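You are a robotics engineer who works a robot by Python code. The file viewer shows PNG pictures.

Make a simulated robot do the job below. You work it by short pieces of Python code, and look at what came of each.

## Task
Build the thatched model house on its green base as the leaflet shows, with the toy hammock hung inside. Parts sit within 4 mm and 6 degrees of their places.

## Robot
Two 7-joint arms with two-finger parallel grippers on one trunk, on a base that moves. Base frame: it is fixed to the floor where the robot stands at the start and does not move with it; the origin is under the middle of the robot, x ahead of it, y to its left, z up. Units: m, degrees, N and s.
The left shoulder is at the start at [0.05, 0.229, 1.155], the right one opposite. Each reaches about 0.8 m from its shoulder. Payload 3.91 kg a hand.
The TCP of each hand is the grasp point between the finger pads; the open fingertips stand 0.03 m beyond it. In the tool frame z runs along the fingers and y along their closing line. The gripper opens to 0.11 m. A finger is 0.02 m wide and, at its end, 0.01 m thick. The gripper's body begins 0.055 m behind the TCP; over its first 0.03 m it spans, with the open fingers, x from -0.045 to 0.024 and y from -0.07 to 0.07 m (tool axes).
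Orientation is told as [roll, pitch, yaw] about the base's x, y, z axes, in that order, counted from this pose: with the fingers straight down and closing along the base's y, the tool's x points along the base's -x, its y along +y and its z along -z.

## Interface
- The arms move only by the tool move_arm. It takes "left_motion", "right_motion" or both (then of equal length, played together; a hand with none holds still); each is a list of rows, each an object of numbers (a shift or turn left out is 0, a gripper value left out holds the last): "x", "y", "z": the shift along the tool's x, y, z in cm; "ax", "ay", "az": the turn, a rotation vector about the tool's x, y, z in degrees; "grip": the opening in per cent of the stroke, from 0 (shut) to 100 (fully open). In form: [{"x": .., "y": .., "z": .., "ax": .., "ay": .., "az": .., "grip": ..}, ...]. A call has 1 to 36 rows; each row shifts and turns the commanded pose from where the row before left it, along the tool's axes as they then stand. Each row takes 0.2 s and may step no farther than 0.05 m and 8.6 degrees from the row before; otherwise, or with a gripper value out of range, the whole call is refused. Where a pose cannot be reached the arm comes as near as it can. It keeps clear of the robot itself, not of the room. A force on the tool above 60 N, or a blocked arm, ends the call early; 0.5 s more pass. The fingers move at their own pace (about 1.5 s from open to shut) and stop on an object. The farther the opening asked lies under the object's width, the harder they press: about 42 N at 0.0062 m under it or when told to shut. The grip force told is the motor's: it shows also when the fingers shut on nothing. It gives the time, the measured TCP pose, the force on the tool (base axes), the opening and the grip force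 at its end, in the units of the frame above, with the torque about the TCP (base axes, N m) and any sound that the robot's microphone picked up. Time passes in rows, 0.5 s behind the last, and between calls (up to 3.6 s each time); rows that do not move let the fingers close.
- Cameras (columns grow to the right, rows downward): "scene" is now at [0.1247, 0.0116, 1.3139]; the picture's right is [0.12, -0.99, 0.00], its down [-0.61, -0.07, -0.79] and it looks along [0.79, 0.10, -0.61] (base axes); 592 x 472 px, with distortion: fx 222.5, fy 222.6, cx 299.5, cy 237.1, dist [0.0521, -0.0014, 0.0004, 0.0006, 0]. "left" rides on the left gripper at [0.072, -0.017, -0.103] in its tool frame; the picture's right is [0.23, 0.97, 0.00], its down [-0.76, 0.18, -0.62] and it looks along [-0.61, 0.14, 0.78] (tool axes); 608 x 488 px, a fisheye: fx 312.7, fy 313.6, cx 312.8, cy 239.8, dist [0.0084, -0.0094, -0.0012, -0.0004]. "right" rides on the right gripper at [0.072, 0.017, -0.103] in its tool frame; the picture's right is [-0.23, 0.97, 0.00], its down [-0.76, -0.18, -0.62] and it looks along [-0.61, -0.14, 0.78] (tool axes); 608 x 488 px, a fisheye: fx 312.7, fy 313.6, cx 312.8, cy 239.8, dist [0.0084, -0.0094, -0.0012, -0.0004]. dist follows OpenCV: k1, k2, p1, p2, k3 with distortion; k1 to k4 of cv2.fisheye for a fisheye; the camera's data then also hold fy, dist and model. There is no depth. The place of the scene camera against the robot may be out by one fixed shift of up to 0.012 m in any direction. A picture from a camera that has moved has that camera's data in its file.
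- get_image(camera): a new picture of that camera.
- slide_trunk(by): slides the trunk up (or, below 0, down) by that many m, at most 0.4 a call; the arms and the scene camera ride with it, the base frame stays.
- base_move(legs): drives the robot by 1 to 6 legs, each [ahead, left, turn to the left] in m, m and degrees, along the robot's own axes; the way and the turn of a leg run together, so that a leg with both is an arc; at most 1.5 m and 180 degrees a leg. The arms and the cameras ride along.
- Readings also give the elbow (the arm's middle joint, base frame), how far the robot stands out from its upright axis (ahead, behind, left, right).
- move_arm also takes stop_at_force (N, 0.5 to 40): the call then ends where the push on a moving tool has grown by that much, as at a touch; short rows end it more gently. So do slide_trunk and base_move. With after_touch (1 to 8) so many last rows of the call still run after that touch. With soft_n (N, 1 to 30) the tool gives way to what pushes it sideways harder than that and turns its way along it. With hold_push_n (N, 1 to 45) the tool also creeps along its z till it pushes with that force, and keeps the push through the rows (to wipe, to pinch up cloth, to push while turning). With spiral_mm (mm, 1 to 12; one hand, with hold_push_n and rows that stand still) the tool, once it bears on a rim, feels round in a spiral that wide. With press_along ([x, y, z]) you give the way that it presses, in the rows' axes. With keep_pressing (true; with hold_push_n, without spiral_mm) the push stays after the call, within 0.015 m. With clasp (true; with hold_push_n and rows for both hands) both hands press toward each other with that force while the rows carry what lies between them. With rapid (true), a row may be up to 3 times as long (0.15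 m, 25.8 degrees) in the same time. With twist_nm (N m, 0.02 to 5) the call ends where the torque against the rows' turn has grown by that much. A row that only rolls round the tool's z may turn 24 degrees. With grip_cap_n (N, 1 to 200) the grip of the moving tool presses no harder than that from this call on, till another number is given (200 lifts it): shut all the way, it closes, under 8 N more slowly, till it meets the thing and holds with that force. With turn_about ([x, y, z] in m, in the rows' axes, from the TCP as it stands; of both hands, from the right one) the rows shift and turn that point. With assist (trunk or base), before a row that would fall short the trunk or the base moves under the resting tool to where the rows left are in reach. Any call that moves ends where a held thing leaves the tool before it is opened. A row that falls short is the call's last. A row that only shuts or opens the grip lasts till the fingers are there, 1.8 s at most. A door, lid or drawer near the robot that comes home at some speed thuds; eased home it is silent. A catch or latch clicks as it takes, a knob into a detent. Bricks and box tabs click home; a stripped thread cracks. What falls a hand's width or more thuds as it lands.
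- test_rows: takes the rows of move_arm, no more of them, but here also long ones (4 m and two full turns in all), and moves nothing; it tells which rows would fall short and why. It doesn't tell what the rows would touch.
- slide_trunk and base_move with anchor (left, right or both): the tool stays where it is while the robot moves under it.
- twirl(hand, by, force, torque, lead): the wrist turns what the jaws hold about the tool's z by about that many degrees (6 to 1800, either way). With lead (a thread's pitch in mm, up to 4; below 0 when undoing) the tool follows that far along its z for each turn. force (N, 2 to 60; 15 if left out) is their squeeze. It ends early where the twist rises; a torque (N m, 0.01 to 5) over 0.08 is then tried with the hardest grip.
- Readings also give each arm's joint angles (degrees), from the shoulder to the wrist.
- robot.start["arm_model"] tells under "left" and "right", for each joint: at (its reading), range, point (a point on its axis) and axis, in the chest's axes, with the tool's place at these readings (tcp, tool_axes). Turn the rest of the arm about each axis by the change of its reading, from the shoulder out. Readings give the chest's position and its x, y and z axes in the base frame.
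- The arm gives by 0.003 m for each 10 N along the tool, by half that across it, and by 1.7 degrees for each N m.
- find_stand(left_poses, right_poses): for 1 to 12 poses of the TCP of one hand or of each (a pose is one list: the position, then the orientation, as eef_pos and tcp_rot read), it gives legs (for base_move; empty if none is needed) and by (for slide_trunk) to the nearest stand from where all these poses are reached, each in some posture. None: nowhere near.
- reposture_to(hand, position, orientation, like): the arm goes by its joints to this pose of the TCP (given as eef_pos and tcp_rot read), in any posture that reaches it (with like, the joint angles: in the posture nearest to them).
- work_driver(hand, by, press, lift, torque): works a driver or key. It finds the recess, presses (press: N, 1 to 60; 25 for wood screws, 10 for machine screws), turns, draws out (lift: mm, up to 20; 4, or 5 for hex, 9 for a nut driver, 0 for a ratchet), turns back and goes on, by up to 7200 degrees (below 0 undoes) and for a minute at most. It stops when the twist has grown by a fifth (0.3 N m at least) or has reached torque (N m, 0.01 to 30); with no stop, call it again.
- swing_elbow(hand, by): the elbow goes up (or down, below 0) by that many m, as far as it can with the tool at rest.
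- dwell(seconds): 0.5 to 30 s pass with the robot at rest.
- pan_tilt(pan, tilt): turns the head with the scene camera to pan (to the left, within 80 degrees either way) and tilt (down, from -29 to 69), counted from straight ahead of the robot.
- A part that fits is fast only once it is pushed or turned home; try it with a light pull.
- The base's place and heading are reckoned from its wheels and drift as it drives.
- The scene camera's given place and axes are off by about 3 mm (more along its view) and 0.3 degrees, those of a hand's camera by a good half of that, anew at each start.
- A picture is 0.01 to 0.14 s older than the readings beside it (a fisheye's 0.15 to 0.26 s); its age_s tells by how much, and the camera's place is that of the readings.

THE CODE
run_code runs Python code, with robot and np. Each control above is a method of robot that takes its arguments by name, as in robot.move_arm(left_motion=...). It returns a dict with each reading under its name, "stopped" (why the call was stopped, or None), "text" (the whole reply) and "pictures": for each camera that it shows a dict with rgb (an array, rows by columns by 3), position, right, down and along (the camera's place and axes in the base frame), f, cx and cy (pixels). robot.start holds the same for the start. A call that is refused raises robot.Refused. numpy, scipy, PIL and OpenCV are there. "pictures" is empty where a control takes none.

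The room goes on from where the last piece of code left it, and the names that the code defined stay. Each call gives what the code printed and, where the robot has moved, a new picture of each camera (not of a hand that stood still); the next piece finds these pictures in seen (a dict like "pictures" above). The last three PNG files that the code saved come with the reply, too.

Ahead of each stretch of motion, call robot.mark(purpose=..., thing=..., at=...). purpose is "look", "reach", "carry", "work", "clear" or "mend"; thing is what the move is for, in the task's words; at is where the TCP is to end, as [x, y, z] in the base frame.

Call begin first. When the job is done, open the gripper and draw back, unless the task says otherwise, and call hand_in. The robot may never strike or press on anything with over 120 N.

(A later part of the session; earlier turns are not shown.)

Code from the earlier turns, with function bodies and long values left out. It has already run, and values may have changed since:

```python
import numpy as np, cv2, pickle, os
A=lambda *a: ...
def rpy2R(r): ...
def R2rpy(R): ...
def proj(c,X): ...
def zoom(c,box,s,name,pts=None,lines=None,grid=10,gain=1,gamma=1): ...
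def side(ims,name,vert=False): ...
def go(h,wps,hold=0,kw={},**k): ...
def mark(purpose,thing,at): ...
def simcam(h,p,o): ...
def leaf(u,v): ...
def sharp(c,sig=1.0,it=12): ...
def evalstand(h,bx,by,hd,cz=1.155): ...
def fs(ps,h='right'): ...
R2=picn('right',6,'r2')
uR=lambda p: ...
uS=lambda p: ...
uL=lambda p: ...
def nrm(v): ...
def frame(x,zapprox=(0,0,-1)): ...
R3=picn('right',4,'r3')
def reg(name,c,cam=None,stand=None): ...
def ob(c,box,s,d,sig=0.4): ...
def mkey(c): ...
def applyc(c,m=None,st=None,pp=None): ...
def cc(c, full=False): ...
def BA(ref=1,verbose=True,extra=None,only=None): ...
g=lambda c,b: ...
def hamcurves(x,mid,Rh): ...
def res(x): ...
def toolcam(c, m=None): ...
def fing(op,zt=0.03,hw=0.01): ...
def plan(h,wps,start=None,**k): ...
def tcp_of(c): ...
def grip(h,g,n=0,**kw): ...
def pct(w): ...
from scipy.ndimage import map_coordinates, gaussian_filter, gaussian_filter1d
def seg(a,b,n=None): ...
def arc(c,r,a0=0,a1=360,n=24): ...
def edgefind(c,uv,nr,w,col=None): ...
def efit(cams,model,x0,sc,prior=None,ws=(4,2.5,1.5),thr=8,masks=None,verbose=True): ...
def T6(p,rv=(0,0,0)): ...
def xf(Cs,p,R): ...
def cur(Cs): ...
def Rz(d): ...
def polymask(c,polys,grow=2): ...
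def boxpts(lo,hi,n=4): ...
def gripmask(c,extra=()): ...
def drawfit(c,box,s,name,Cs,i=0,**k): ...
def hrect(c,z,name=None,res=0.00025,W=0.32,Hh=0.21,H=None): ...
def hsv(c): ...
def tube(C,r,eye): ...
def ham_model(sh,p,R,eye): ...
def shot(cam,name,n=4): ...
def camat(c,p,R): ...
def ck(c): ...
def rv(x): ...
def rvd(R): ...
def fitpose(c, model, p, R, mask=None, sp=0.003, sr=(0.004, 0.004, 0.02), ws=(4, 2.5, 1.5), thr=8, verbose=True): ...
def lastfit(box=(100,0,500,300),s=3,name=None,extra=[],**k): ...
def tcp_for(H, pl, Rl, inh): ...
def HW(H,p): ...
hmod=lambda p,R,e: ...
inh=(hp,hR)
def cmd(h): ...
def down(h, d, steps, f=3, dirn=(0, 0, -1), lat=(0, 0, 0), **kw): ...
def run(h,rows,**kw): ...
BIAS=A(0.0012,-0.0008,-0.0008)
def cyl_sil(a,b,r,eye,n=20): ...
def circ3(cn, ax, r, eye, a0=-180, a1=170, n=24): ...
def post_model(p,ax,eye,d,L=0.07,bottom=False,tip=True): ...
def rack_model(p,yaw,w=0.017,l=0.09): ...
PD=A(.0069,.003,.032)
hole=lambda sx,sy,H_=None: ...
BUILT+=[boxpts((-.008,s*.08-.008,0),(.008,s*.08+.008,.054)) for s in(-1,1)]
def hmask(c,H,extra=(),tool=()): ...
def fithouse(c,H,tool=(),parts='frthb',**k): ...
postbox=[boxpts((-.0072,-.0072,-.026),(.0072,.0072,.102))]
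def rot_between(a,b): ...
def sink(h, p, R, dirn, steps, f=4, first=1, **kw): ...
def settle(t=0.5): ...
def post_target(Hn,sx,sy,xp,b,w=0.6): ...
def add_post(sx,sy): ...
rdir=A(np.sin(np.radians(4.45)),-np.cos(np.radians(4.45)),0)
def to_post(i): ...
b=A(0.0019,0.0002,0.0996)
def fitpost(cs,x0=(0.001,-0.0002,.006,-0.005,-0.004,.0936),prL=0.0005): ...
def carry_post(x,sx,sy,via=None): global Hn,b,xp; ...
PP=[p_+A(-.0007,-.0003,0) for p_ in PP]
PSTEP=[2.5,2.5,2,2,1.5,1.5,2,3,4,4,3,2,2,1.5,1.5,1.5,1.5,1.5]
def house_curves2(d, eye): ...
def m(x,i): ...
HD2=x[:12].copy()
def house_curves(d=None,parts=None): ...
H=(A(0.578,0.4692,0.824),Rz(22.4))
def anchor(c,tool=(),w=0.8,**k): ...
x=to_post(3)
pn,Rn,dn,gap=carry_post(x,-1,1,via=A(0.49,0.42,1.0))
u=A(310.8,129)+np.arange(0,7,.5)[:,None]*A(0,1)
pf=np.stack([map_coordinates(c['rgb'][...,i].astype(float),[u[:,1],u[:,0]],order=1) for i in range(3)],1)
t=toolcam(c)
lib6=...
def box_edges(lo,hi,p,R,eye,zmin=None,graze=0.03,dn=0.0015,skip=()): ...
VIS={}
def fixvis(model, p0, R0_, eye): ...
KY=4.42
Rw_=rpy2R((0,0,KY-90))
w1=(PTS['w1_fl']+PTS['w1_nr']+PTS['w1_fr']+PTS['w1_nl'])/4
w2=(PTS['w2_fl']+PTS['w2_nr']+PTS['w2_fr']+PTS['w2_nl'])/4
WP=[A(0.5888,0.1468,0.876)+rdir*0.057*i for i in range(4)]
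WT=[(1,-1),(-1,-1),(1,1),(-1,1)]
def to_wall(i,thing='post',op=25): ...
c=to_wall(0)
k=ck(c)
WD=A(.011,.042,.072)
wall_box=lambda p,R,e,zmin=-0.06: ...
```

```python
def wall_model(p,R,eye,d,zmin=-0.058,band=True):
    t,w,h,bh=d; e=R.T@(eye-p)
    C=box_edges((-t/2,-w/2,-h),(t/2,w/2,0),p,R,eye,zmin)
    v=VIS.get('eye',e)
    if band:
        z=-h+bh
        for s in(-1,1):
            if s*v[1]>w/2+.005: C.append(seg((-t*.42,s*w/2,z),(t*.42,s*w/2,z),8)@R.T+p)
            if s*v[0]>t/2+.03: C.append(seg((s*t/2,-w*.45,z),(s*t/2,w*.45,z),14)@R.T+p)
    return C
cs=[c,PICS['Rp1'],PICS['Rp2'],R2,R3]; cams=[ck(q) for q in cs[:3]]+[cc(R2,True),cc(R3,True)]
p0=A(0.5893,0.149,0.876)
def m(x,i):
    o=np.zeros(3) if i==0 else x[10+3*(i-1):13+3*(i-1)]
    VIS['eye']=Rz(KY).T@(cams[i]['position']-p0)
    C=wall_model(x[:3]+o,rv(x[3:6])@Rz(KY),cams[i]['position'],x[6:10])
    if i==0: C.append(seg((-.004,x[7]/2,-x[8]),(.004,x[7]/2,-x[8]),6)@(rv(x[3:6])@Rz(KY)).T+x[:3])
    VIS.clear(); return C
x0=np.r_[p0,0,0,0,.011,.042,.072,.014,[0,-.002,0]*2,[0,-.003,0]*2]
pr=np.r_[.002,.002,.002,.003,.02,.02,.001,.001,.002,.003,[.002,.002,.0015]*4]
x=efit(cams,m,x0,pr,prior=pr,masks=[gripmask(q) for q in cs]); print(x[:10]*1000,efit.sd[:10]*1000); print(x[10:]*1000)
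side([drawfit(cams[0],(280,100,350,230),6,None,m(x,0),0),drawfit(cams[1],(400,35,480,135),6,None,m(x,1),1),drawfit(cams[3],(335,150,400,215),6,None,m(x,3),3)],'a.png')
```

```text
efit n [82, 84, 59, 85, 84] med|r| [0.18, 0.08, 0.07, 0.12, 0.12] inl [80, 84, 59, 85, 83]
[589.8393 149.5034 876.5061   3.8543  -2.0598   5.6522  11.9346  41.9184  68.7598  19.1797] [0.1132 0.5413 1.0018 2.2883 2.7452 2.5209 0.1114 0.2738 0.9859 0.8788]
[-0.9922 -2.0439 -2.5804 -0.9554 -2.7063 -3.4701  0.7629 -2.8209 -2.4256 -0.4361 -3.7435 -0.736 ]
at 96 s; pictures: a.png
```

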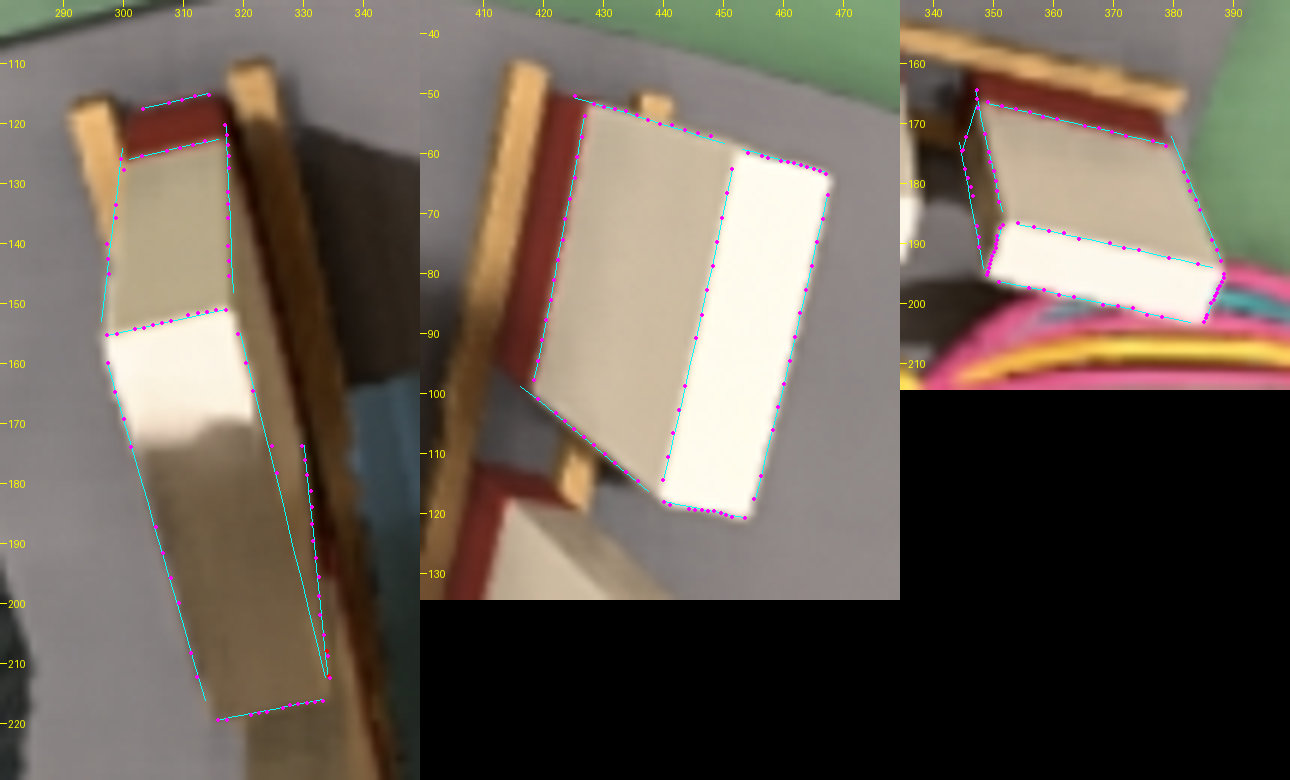

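```python
WD=A(.012,.042,.070,.020)
def wall_mod(p0,R0_,eye,zmin=-0.058,bottom=True,d=None):
    def f(p,R,e):
        C=wall_model(p,R,e,WD,zmin)
        if bottom: C.append(seg((-.0045,WD[1]/2,-WD[2]),(.0045,WD[1]/2,-WD[2]),8)@R.T+p)
        return C
    return fixvis(f,p0,R0_,eye)
def find_wall(c,p0):
    k=ck(c); return fitpose(k,wall_mod(p0,Rz(KY),k['position']),p0,Rz(KY),gripmask(c),sp=(.003,.003,.001),sr=(.002,.01,.01),ws=(5,3,1.5))
Rpt=rpy2R((0,0,-90)).T   # a part that is square to the house, seen from the tool
def wall_inhand(c,inh0):
    t=toolcam(c); r=fitpose(t,wall_mod(*inh0,t['position'],None),*inh0,gripmask(c),sp=(.002,.0005,.001),sr=(.004,.004,.004),ws=(4,2.5,1.5,1.2),thr=5); print('  in hand',(r[0]*1000).round(2)); return r
def carry_wall(i,wp):
    global Hn,inh,tgt
    sx,sy=WT[i]; Rg=rpy2R((0,0,KY-90)); g=wp[0]+Rg[:,0]*(-0.012*sy)+A(0,0,0.013)
    go('right',[(g,Rg,23)],step=0.015)
    grip('right',0,grip_cap_n=30)
    inh0=(A(0.012*sy,0,0.013),Rpt)
    tgt=A(sx*.0561,sy*.038,-.006+.070)
    pf,Rf=tcp_for(H,tgt,np.eye(3),inh0); mark('carry','straight wall',pf)
    off=lambda X,Y,Z: pf+H[1]@A(X,Y,Z)
    go('right',[(g+A(0,0,.014),Rg)],step=0.012)
    go('right',[(g+A(0,0.01,.07),Rg),(off(sx*.03,-.10,.095),Rf),(off(sx*.025,-.04,.09),Rf),(off(sx*.002,0,.055),Rf),(off(0,0,.016),Rf)],hold=3,blend=0.02)
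    c=shot('right','Rwh%d'%i); inh=wall_inhand(c,inh0); im2=lastfit((260,40,370,260),4,gamma=.8)
    tb=[xf([boxpts((-.006,-.021,-.07),(.006,.021,0))],*inh)[0]]
    Hn=fithouse(c,H,tb,ws=(6,3,1.5)); side([lastfit((130,0,470,290),3),im2],'a.png'); return tb
def aim(Hn,pl,Rl,inh,ref=(0,0,0),w=(0.7,0.7,1)):
    # pose that lines the held part up over its place, at the present height; ref: the point of the part that must be exact
    pk,Rk=cmd('right'); up=Hn[1][:,2]; pt,Rt=tcp_for(Hn,pl,Rl,inh)
    Rn=rv(np.radians(rvd(Rt@Rk.T))*A(w))@Rk; b=inh[0]+inh[1]@A(ref); goal=pt+Rt@b
    gap=(pk+Rk@b-goal)@up; pn=goal+up*gap-Rn@b
    print('  corr',((pn-pk)*1000).round(2),rvd(Rn@Rk.T).round(2),'ref shift (house)',(Hn[1].T@(goal+up*gap-pk-Rk@b)*1000).round(2),'gap %.1f'%(gap*1000)); return pn,Rn,-up,gap
wp=find_wall(c,x[:3]*[1,1,0]+A(0,0,.876)); print(wp[0])
tb=carry_wall(0,wp)
pn,Rn,dn,gap=aim(Hn,tgt,np.eye(3),inh,(0,0,-.07))
```

```text
efit n [85] med|r| [0.16] inl [82]
  shift mm [ 0.09 -0.09  0.34] turn [-0.01  0.08  0.44] sd [0.09 0.2  0.39] [0.09 0.21 0.22]
[0.5899 0.1494 0.8763]
r t96.6 cmd [0.589  0.1614 0.8893] [  0.    0.  -85.6] dev [-1.1 -2.5 -1.5] [-0.2  0.1 -0.1] F [0.7, 0.2, -0.6] T [-0.04, -0.02, -0.02] op 0.0255 gf 0.0 q [66, 76, -79, 118, -101, 82, -21]  
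r t97.6 cmd [0.589  0.1614 0.8893] [  0.    0.  -85.6] dev [-1.  -2.6 -1.6] [-0.2  0.1 -0.1] F [-0.4, 0.1, -0.4] T [0.03, 0.0, -0.03] op 0.0109 gf 26.4 q [66, 76, -79, 118, -101, 82, -21]  
r t98.5 cmd [0.589  0.1614 0.9033] [  0.    0.  -85.6] dev [ 0.4 -1.7 -0.9] [-0.2 -0.  -0.1] F [0.0, 0.3, 0.1] T [0.03, -0.01, 0.02] op 0.0109 gf 26.4 q [68, 77, -78, 119, -99, 84, -22]  
r t102.1 cmd [0.6398 0.4665 0.917 ] [  0.    0.  -67.6] dev [-1.1 -2.1 -1.1] [-0.1  0.2 -0.1] F [-0.2, 0.0, -0.2] T [0.01, -0.04, 0.01] op 0.0109 gf 26.8 q [79, 18, -81, 65, -102, 91, -36]  
efit n [38] med|r| [0.14] inl [37]
  shift mm [-0.75 -0.1  -1.21] turn [ 0.04  0.06 -0.04] sd [0.64 0.27 1.31] [0.17 0.2  0.22]
  in hand [-12.75  -0.1   11.79]
efit n [201] med|r| [0.08] inl [198]
  shift mm [ 1.46  0.71 -0.81] turn [ 0.08 -0.23  0.23] sd [0.05 0.09 0.17] [0.09 0.11 0.05]
  house [0.5795 0.4699 0.8232] [ 0.04 -0.24 22.63]
  corr [ 1.02  1.58 -0.  ] [ 0.03 -0.2   0.19] ref shift (house) [1.87 0.99 0.  ] gap 17.8
at 102 s; pictures: scene, right, a.png
```

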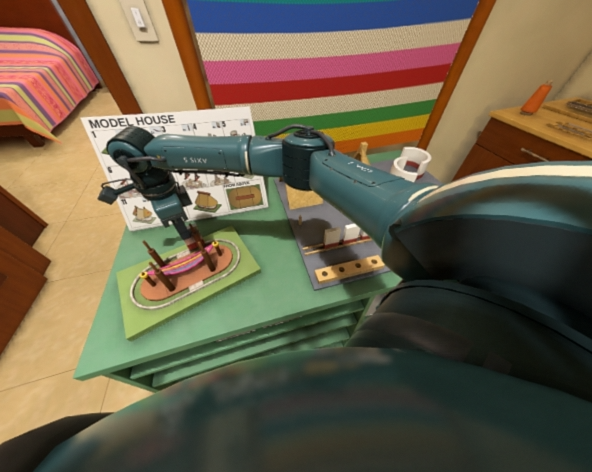

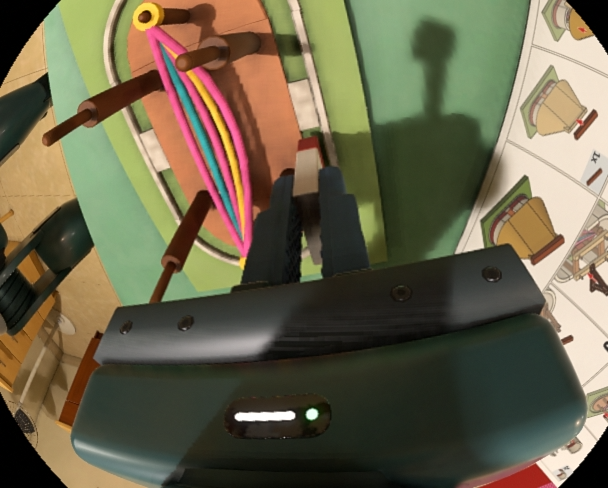

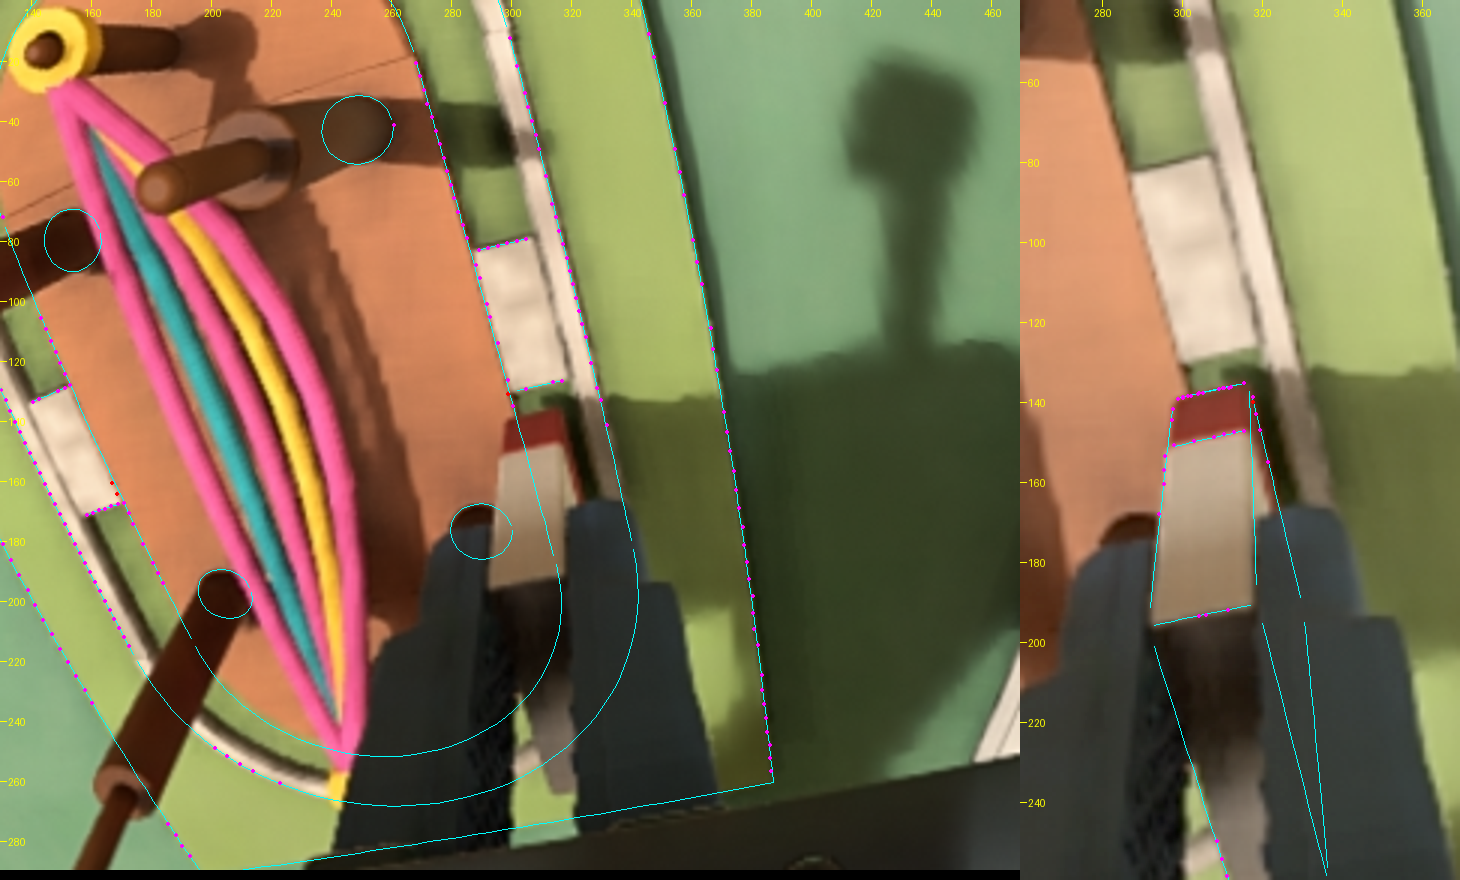

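```python
WSTEP=[2.5,2.5,2.5,2,2,2,1.5,1.5,1.5,1,1,1]
r=sink('right',pn,Rn,dn,WSTEP,f=3,first=2)
def add_wall(i): sx,sy=WT[i]; BUILT.append(boxpts((sx*.056-.006,sy*.038-.021,0),(sx*.056+.006,sy*.038+.021,.064)))
def check_wall(i):
    c=shot('right','Rwa%d'%i); anchor(c,tb,ws=(6,3,1.5)); im=lastfit((130,0,470,290),3)
    p,R=cmd('right'); print('  wall in house',(H[1].T@(p+R@inh[0]-H[0])*1000).round(1),rvd(H[1].T@R@inh[1]).round(1)); im.save('a.png')
check_wall(0)
```

```text
stop; left to go [ 0.   0.  -3.8]
r t104.8 cmd [0.6409 0.4681 0.8998] [  0.2  -0.  -67.4] dev [ 0.  -1.7 -1.2] [-0.2 -0.1 -0.3] F [-0.3, 0.0, -0.4] T [-0.04, 0.02, 0.02] op 0.0109 gf 26.5 q [78, 17, -82, 64, -103, 89, -36] STOP stopped in row 11 (right hand): the force on the tool changed by as much as was asked; the commanded pose now  
efit n [186] med|r| [0.08] inl [182]
  shift mm [1.3  0.36 0.04] turn [0.18 0.04 0.37] sd [0.05 0.09 0.14] [0.09 0.1  0.05]
  house [0.5793 0.4696 0.824 ] [ 0.19  0.01 22.77]
  anchored [-1.4 -0.5  0. ] [-0.18 -0.04 -0.37] tcp [0.6395 0.4676 0.8998] [  0.16  -0.23 -67.78]
  wall in house [ 56.1 -37.7  64.1] [-0.2 -0.1 -0.1]
at 105 s; pictures: scene, right, a.png
```

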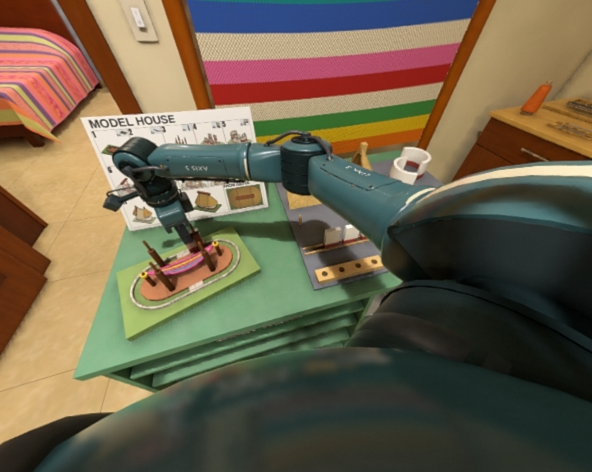

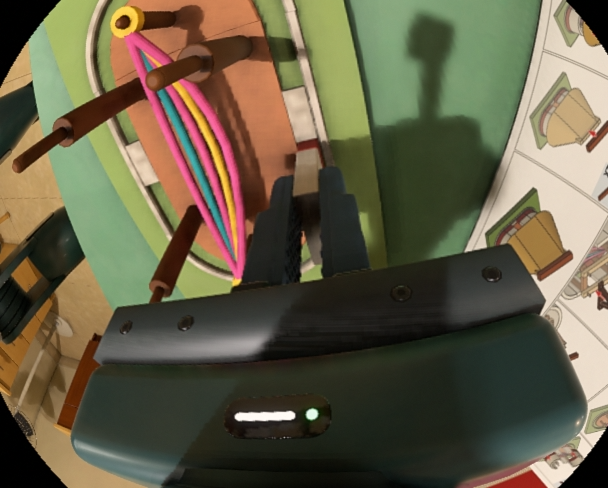

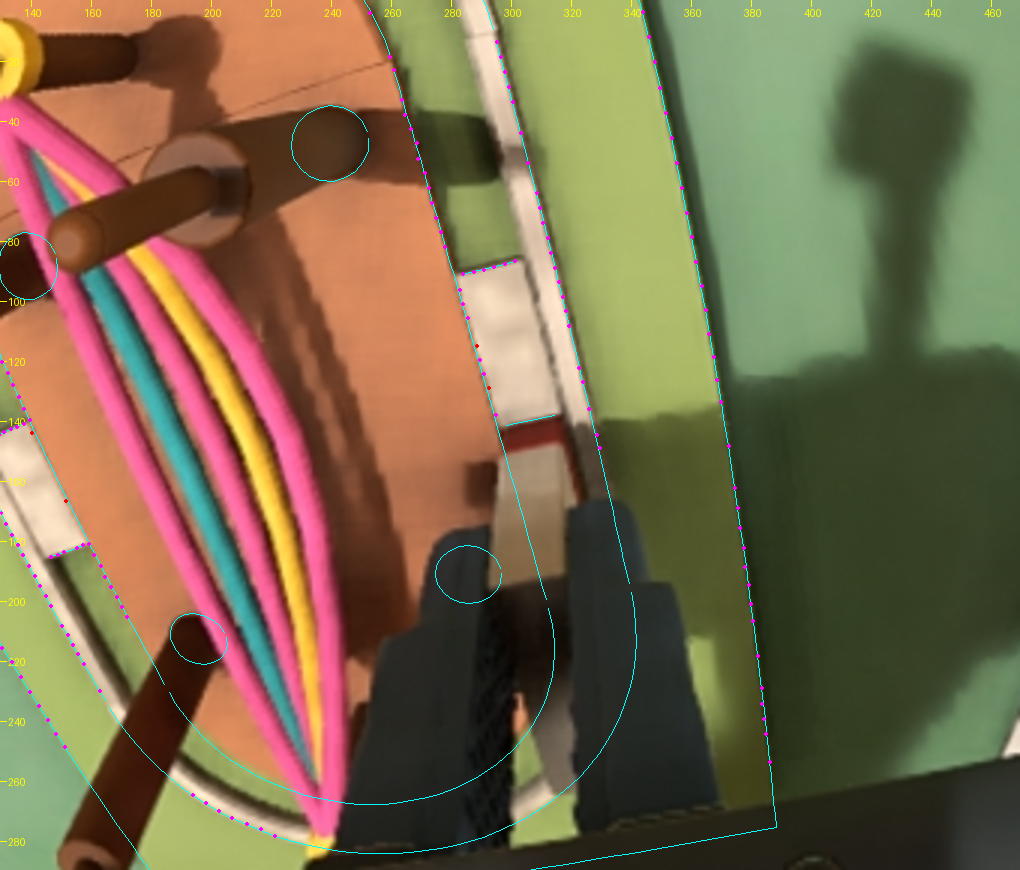

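```python
add_wall(0)
WP=[A(0.5895,0.148,0.876)+rdir*0.0565*i for i in range(4)]
c=to_wall(1,'straight wall',19)
wp=find_wall(c,WP[1]); print(wp[0]); lastfit((240,40,400,290),4,'b.png')
assert (np.abs(efit.res[0])<.7).sum()>55
tb=carry_wall(1,wp)
pn,Rn,dn,gap=aim(Hn,tgt,np.eye(3),inh,(0,0,-.07))
```

```text
r t105.3 cmd [0.6395 0.4676 0.8998] [  0.2  -0.2 -67.8] dev [ 1.4 -1.3 -1.3] [-0.  -0.1  0.1] F [0.3, -0.6, -0.4] T [-0.02, -0.02, 0.02] op 0.021 gf 0.1 q [78, 17, -82, 64, -103, 89, -36]  
r t109.0 cmd [0.593  0.1036 0.924 ] [  0.    0.  -85.6] dev [ 5.2 -1.5 -2.2] [ 0.3 -0.1  0.6] F [-0.4, -0.5, 0.4] T [0.0, 0.0, 0.02] op 0.0298 gf 0.0 q [68, 87, -76, 119, -95, 83, -32]  
efit n [42] med|r| [0.17] inl [37]
  shift mm [-0.97 -2.01 -0.81] turn [-0.07 -2.72  0.19] sd [0.13 0.48 1.1 ] [0.18 0.25 0.3 ]
[0.5929 0.0897 0.8752]
Traceback (most recent call last):
  File "code54", line 6, in <module>
    assert (np.abs(efit.res[0])<.7).sum()>55
           ^^^^^^^^^^^^^^^^^^^^^^^^^^^^^^^^^
AssertionError
at 109 s; pictures: scene, right, b.png
```

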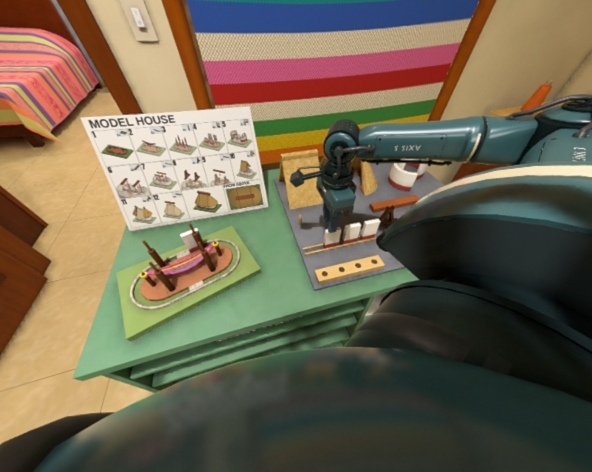

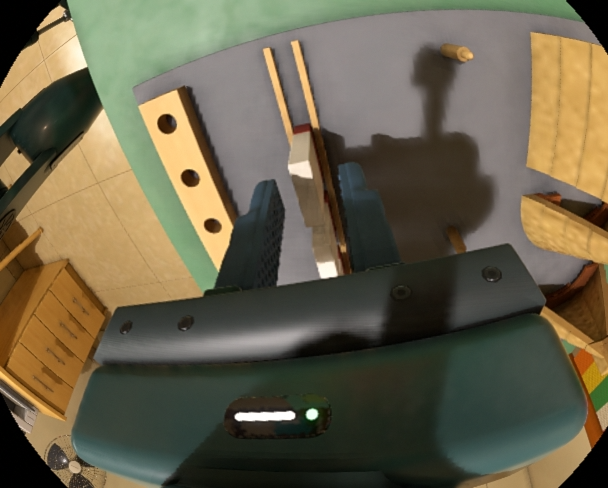

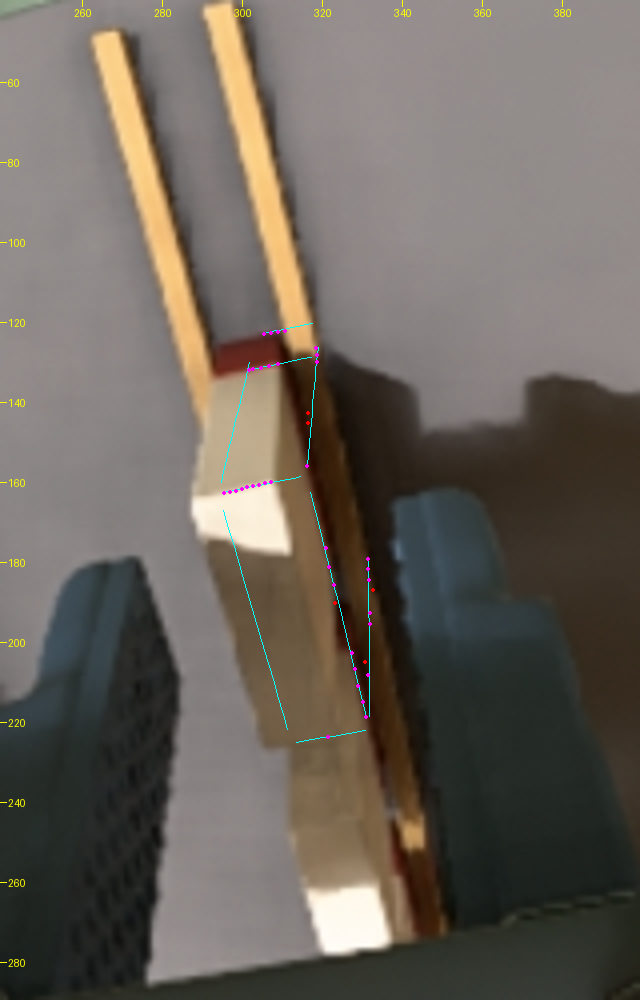

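```python
lib6+=r'''
def coarse(c,model,p,R,mask=None,rng=(.006,.006,0),stp=.001,yaws=(0,),ax=None):
    img=gaussian_filter(c['rgb'].astype(float),(0.8,0.8,0)); gy,gx=np.gradient(img,axis=(0,1)); best=[]
    ax=np.eye(3) if ax is None else ax
    g=[np.arange(-r,r+1e-9,stp) if r>0 else [0.] for r in rng]; offs=np.array(np.meshgrid(*g)).reshape(3,-1).T@ax.T
    Hh,W=img.shape[:2]
    for yw in yaws:
        Q=Rz(yw)@R; C=cur(model(p,Q,c['position'])); X=np.vstack(C); T=np.vstack([np.gradient(k,axis=0) for k in C])
        t=proj(c,X+T*.01)-proj(c,X); t/=np.maximum(np.linalg.norm(t,axis=1,keepdims=True),1e-12); n=np.c_[t[:,1],-t[:,0]]
        uv=proj(c,X[None]+offs[:,None,:]); ui=np.clip(uv[...,0].round().astype(int),0,W-1); vi=np.clip(uv[...,1].round().astype(int),0,Hh-1)
        s=np.linalg.norm(gx[vi,ui]*n[None,:,0,None]+gy[vi,ui]*n[None,:,1,None],axis=-1); s=np.sqrt(np.minimum(s,30))
        s*=(uv[...,0]>1)&(uv[...,0]<W-2)&(uv[...,1]>1)&(uv[...,1]<Hh-2)
        if mask is not None: s*=~mask[vi,ui]
        sc=s.mean(1); i=sc.argmax(); best.append((sc[i],yw,offs[i]))
    sc,yw,o=max(best,key=lambda b:b[0]); print('  coarse',(o*1000).round(1),yw,round(sc,2)); return p+o,Rz(yw)@R
'''
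open('lib6.py','w').write(lib6); exec(lib6)
p,R=CMD['right']; CMD['right']=(p,rv(np.radians([-0.02,0.24,0.31]))@R); c['cmd']=CMD['right']
def anchor(c,tool=(),**k):
    Hn=fithouse(c,H,tool,**k); p,R=c['cmd']
    Q=H[1]@Hn[1].T; pn=H[0]+Q@(p-Hn[0]); d=pn-p; a=rvd(Q); anchor.true=(pn,Q@R)
    if np.linalg.norm(d)<0.007 and np.abs(a).max()<1.2 and (np.abs(efit.res[0])<.7).sum()>60:
        CMD['right']=(pn,R); c['cmd']=CMD['right']; BIAS[:]-=d; print('  anchored',(d*1000).round(1),'turn left as is',a.round(2),'tcp',pn.round(4)); return True
    print('  NOT anchored',(d*1000).round(1),a.round(2)); return False
def find_wall(c,p0):
    k=ck(c); md=wall_mod(p0,Rz(KY),k['position']); mk=gripmask(c); p,R=coarse(k,md,p0,Rz(KY),mk,(.007,.006,0))
    return fitpose(k,md,p,R,mk,sp=(.003,.003,.001),sr=(.002,.005,.01),ws=(2.5,1.5))
wp=find_wall(c,WP[1]); print(wp[0]); lastfit((240,40,400,290),4,'b.png')
```

```text
coarse [-5. -2.  0.] 0 4.42
efit n [71] med|r| [0.12] inl [69]
  shift mm [-0.09 -0.01 -0.  ] turn [-0.49  0.29  0.  ] sd [0.12 0.28 0.59] [0.16 0.22 0.22]
[0.5888 0.0897 0.876 ]
at 109 s; pictures: b.png
```

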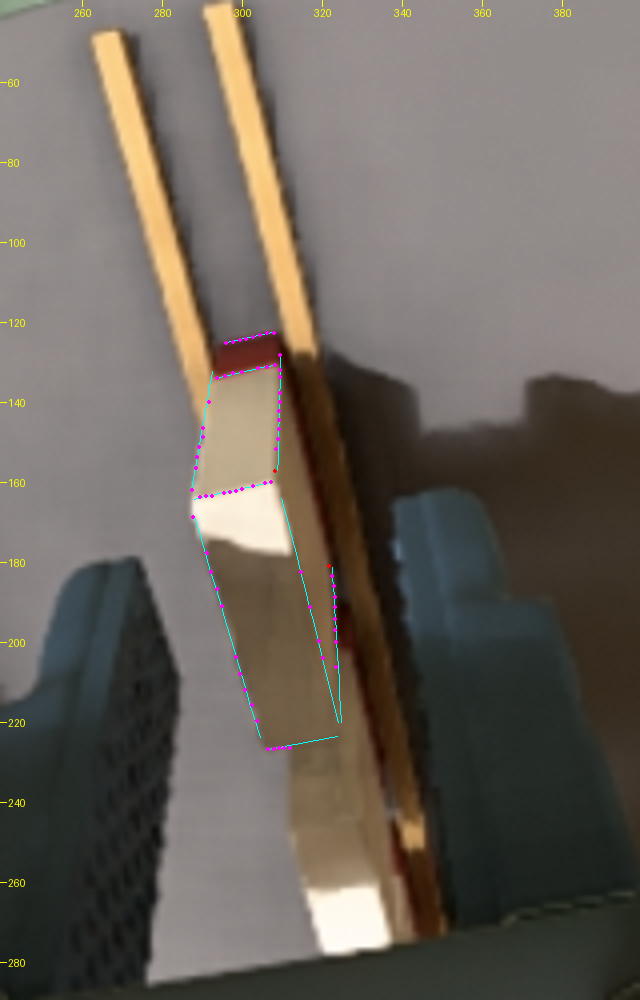

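```python
d=A(.0042,0.0003,0); p,R=CMD['right']; CMD['right']=(p+d,R); BIAS[:]=A(.001,-.0014,-.001); wp=(wp[0]+d,wp[1])
def fithouse(c,H,tool=(),parts=None,rng=(.006,.006,0),ws=(3,2,1.5),**k):
    k_=ck(c); mk=hmask(c,H,tool=tool); p,R=coarse(k_,hmod,*H,mk,rng); mk=hmask(c,(p,R),tool=tool)
    Hn=fitpose(k_,hmod,p,R,mk,ws=ws,**k); print('  house',Hn[0].round(4),rvd(Hn[1]).round(2)); return Hn
tb=carry_wall(1,wp)
pn,Rn,dn,gap=aim(Hn,tgt,np.eye(3),inh,(0,0,-.07))
```

```text
r t110.2 cmd [0.5921 0.1019 0.889 ] [  0.    0.  -85.6] dev [ 1.6 -1.6 -2.1] [ 0.3 -0.2 -0. ] F [0.1, -0.5, 0.0] T [-0.01, -0.01, 0.01] op 0.0249 gf 0.0 q [64, 86, -79, 119, -99, 77, -31]  
r t111.2 cmd [0.5921 0.1019 0.889 ] [  0.    0.  -85.6] dev [ 1.6 -1.7 -2.1] [ 0.3 -0.2 -0. ] F [0.1, -0.9, -0.4] T [0.0, 0.03, 0.03] op 0.0109 gf 27.4 q [63, 87, -79, 119, -99, 77, -31]  
r t112.0 cmd [0.5921 0.1019 0.903 ] [  0.    0.  -85.6] dev [ 0.5 -1.9 -2.5] [ 0.3 -0.2  0.1] F [0.9, -0.2, -0.6] T [-0.02, -0.01, -0.01] op 0.0108 gf 27.4 q [65, 87, -78, 120, -98, 79, -31]  
r t115.5 cmd [0.536  0.4238 0.917 ] [  0.    0.  -67.6] dev [-0.4 -0.7 -0.5] [ 0.2 -0.2 -0.1] F [0.3, -0.3, -0.6] T [0.0, 0.02, -0.01] op 0.0108 gf 27.9 q [76, 28, -81, 97, -103, 94, -14]  
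efit n [38] med|r| [0.13] inl [37]
  shift mm [ 0.52 -0.21 -0.59] turn [-0.08  0.01 -0.02] sd [0.54 0.25 1.11] [0.19 0.17 0.21]
  in hand [-11.48  -0.21  12.41]
  coarse [ 1. -1.  0.] 0 1.26
efit n [150] med|r| [0.12] inl [146]
  shift mm [ 0.42 -0.4  -1.71] turn [-0.22  0.17  0.13] sd [0.07 0.1  0.14] [0.12 0.14 0.06]
  house [0.5794 0.4678 0.8223] [-0.18  0.21 22.53]
  corr [ 2.11 -1.64 -0.02] [-0.18  0.17  0.11] ref shift (house) [ 1.02 -2.47 -0.  ] gap 18.0
at 116 s; pictures: scene, right, a.png
```

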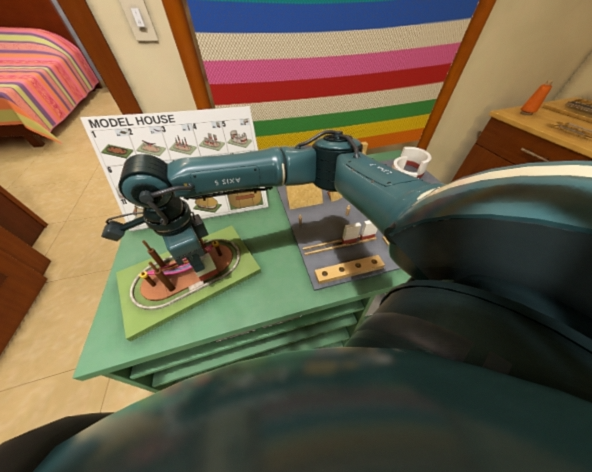

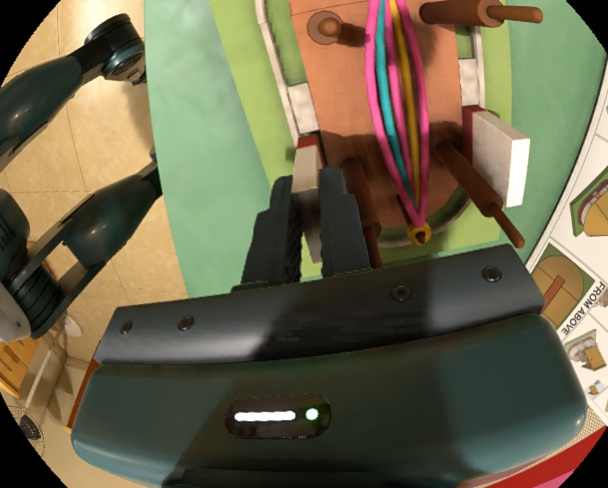

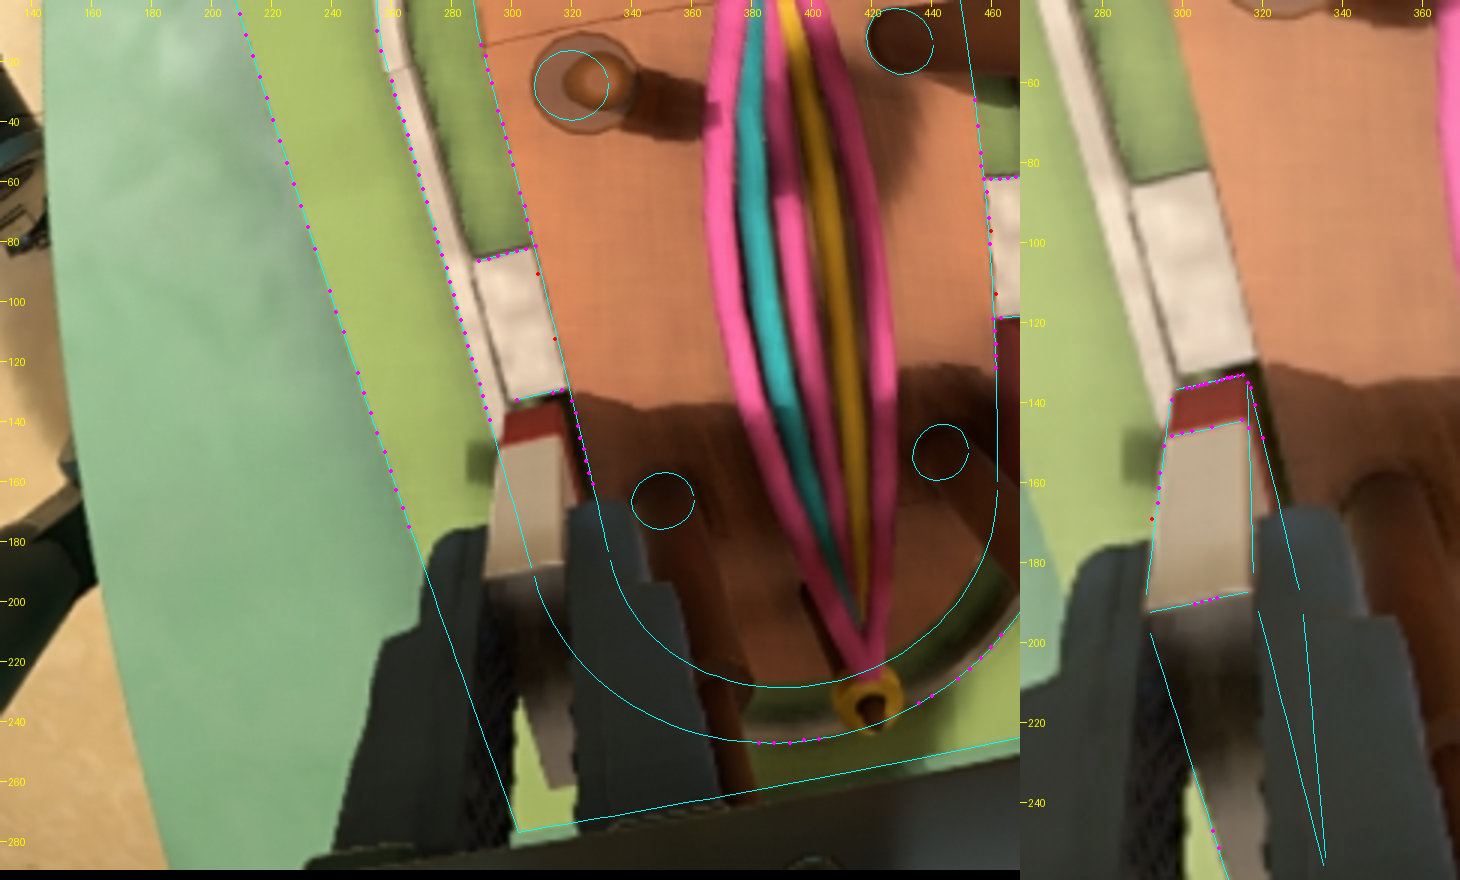

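```python
def check_wall(i):
    c=shot('right','Rwa%d'%i); anchor(c,tb); im=lastfit((130,0,470,290),3)
    p,R=anchor.true; q=H[1].T@(p+R@inh[0]-H[0]); print('  wall in house',(q*1000).round(1),rvd(H[1].T@R@inh[1]).round(1)); im.save('c.png'); return q
r=sink('right',pn,Rn,dn,WSTEP,f=3,first=2)
q=check_wall(1); assert r['stopped'] and abs(q[2]-.064)<.002
add_wall(1)
WP=[A(0.589,0.1475,0.876)+rdir*0.0568*i for i in range(4)]
c=to_wall(2,'straight wall',19)
wp=find_wall(c,WP[2]); print(wp[0]); lastfit((240,40,400,290),4,'b.png')
assert (np.abs(efit.res[0])<.7).sum()>55
tb=carry_wall(2,wp)
pn,Rn,dn,gap=aim(Hn,tgt,np.eye(3),inh,(0,0,-.07))
```

```text
stop; left to go [-0.  -0.  -3.5]
r t118.3 cmd [0.5381 0.4221 0.8995] [ -0.2  -0.1 -67.5] dev [-0.9 -1.9 -1.4] [-0.1 -0.3 -0.3] F [0.3, -0.2, 0.9] T [-0.02, -0.02, 0.0] op 0.0108 gf 27.0 q [74, 28, -82, 96, -104, 92, -15] STOP stopped in row 11 (right hand): the force on the tool changed by as much as was asked; the commanded pose now  
  coarse [0. 2. 0.] 0 1.21
efit n [118] med|r| [0.15] inl [108]
  shift mm [ 0.87 -1.26 -0.61] turn [0.79 0.32 0.04] sd [0.11 0.15 0.14] [0.14 0.16 0.08]
  house [0.5789 0.4699 0.8234] [ 0.84  0.16 22.43]
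  anchored [-1.3  0.3  1. ] turn left as is [-0.79 -0.32 -0.04] tcp [0.5368 0.4224 0.9005]
  wall in house [-56.2 -39.2  64.3] [-0.9  0.2  0.1]
r t118.8 cmd [0.5368 0.4224 0.9005] [ -0.2  -0.1 -67.5] dev [ 0.4 -2.3 -2.5] [-0.2 -0.3 -0.1] F [1.3, 0.7, 0.0] T [-0.02, 0.02, 0.0] op 0.0209 gf 0.1 q [74, 28, -82, 96, -104, 92, -15]  
r t122.7 cmd [0.5987 0.0223 0.924 ] [  0.    0.  -85.6] dev [ 1.6 -4.1 -3.8] [ 0.1 -0.1 -0.1] F [-0.4, -0.6, -0.5] T [0.02, 0.01, 0.01] op 0.0299 gf 0.1 q [64, 100, -76, 117, -92, 77, -46]  
  coarse [-1.  1.  0.] 0 5.14
efit n [85] med|r| [0.14] inl [83]
  shift mm [-0.15  0.41  1.41] turn [-0.23 -0.04  0.22] sd [0.08 0.16 0.47] [0.14 0.15 0.19]
[0.5967 0.0357 0.8774]
r t123.8 cmd [0.5976 0.0237 0.8904] [  0.    0.  -85.6] dev [ 0.3 -3.1 -2.5] [ 0.1  0.  -0.2] F [-0.4, -0.1, 0.2] T [0.01, -0.03, 0.03] op 0.0247 gf 0.1 q [60, 98, -79, 116, -95, 71, -45]  
r t124.8 cmd [0.5976 0.0237 0.8904] [  0.    0.  -85.6] dev [ 0.3 -3.2 -2.6] [ 0.1 -0.1 -0.2] F [0.5, 0.2, 0.3] T [0.01, -0.04, 0.0] op 0.0109 gf 27.1 q [60, 98, -80, 116, -95, 71, -45]  
r t125.6 cmd [0.5976 0.0237 0.9044] [  0.    0.  -85.6] dev [ 0.9 -2.1 -3. ] [ 0.1 -0.1 -0.2] F [0.3, -0.1, 0.7] T [-0.01, -0.06, 0.0] op 0.0109 gf 27.4 q [61, 99, -78, 117, -93, 74, -45]  
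r t130.1 cmd [0.62   0.5146 0.917 ] [  0.    0.  -67.6] dev [ 0.7 -3.9 -3.2] [ 0.  -0.1 -0.2] F [0.6, -0.2, -0.4] T [0.04, -0.04, -0.07] op 0.0109 gf 27.2 q [79, 9, -80, 57, -103, 91, -35]  
efit n [60] med|r| [0.1] inl [58]
  shift mm [-0.88 -0.86 -0.19] turn [-0.02 -0.1   1.56] sd [0.19 0.17 0.46] [0.13 0.11 0.54]
  in hand [11.12 -0.86 12.81]
  coarse [0. 2. 0.] 0 1.66
efit n [163] med|r| [0.13] inl [156]
  shift mm [ 0.12 -0.02  1.06] turn [-0.19  0.37  0.37] sd [0.08 0.09 0.23] [0.12 0.16 0.06]
  house [0.5781 0.4712 0.8251] [-0.11  0.4  22.77]
  corr [ 0.97  3.77 -0.03] [-0.07  0.3   1.93] ref shift (house) [ 1.55  3.14 -0.  ] gap 15.5
at 130 s; pictures: scene, right, c.png, b.png, a.png
```

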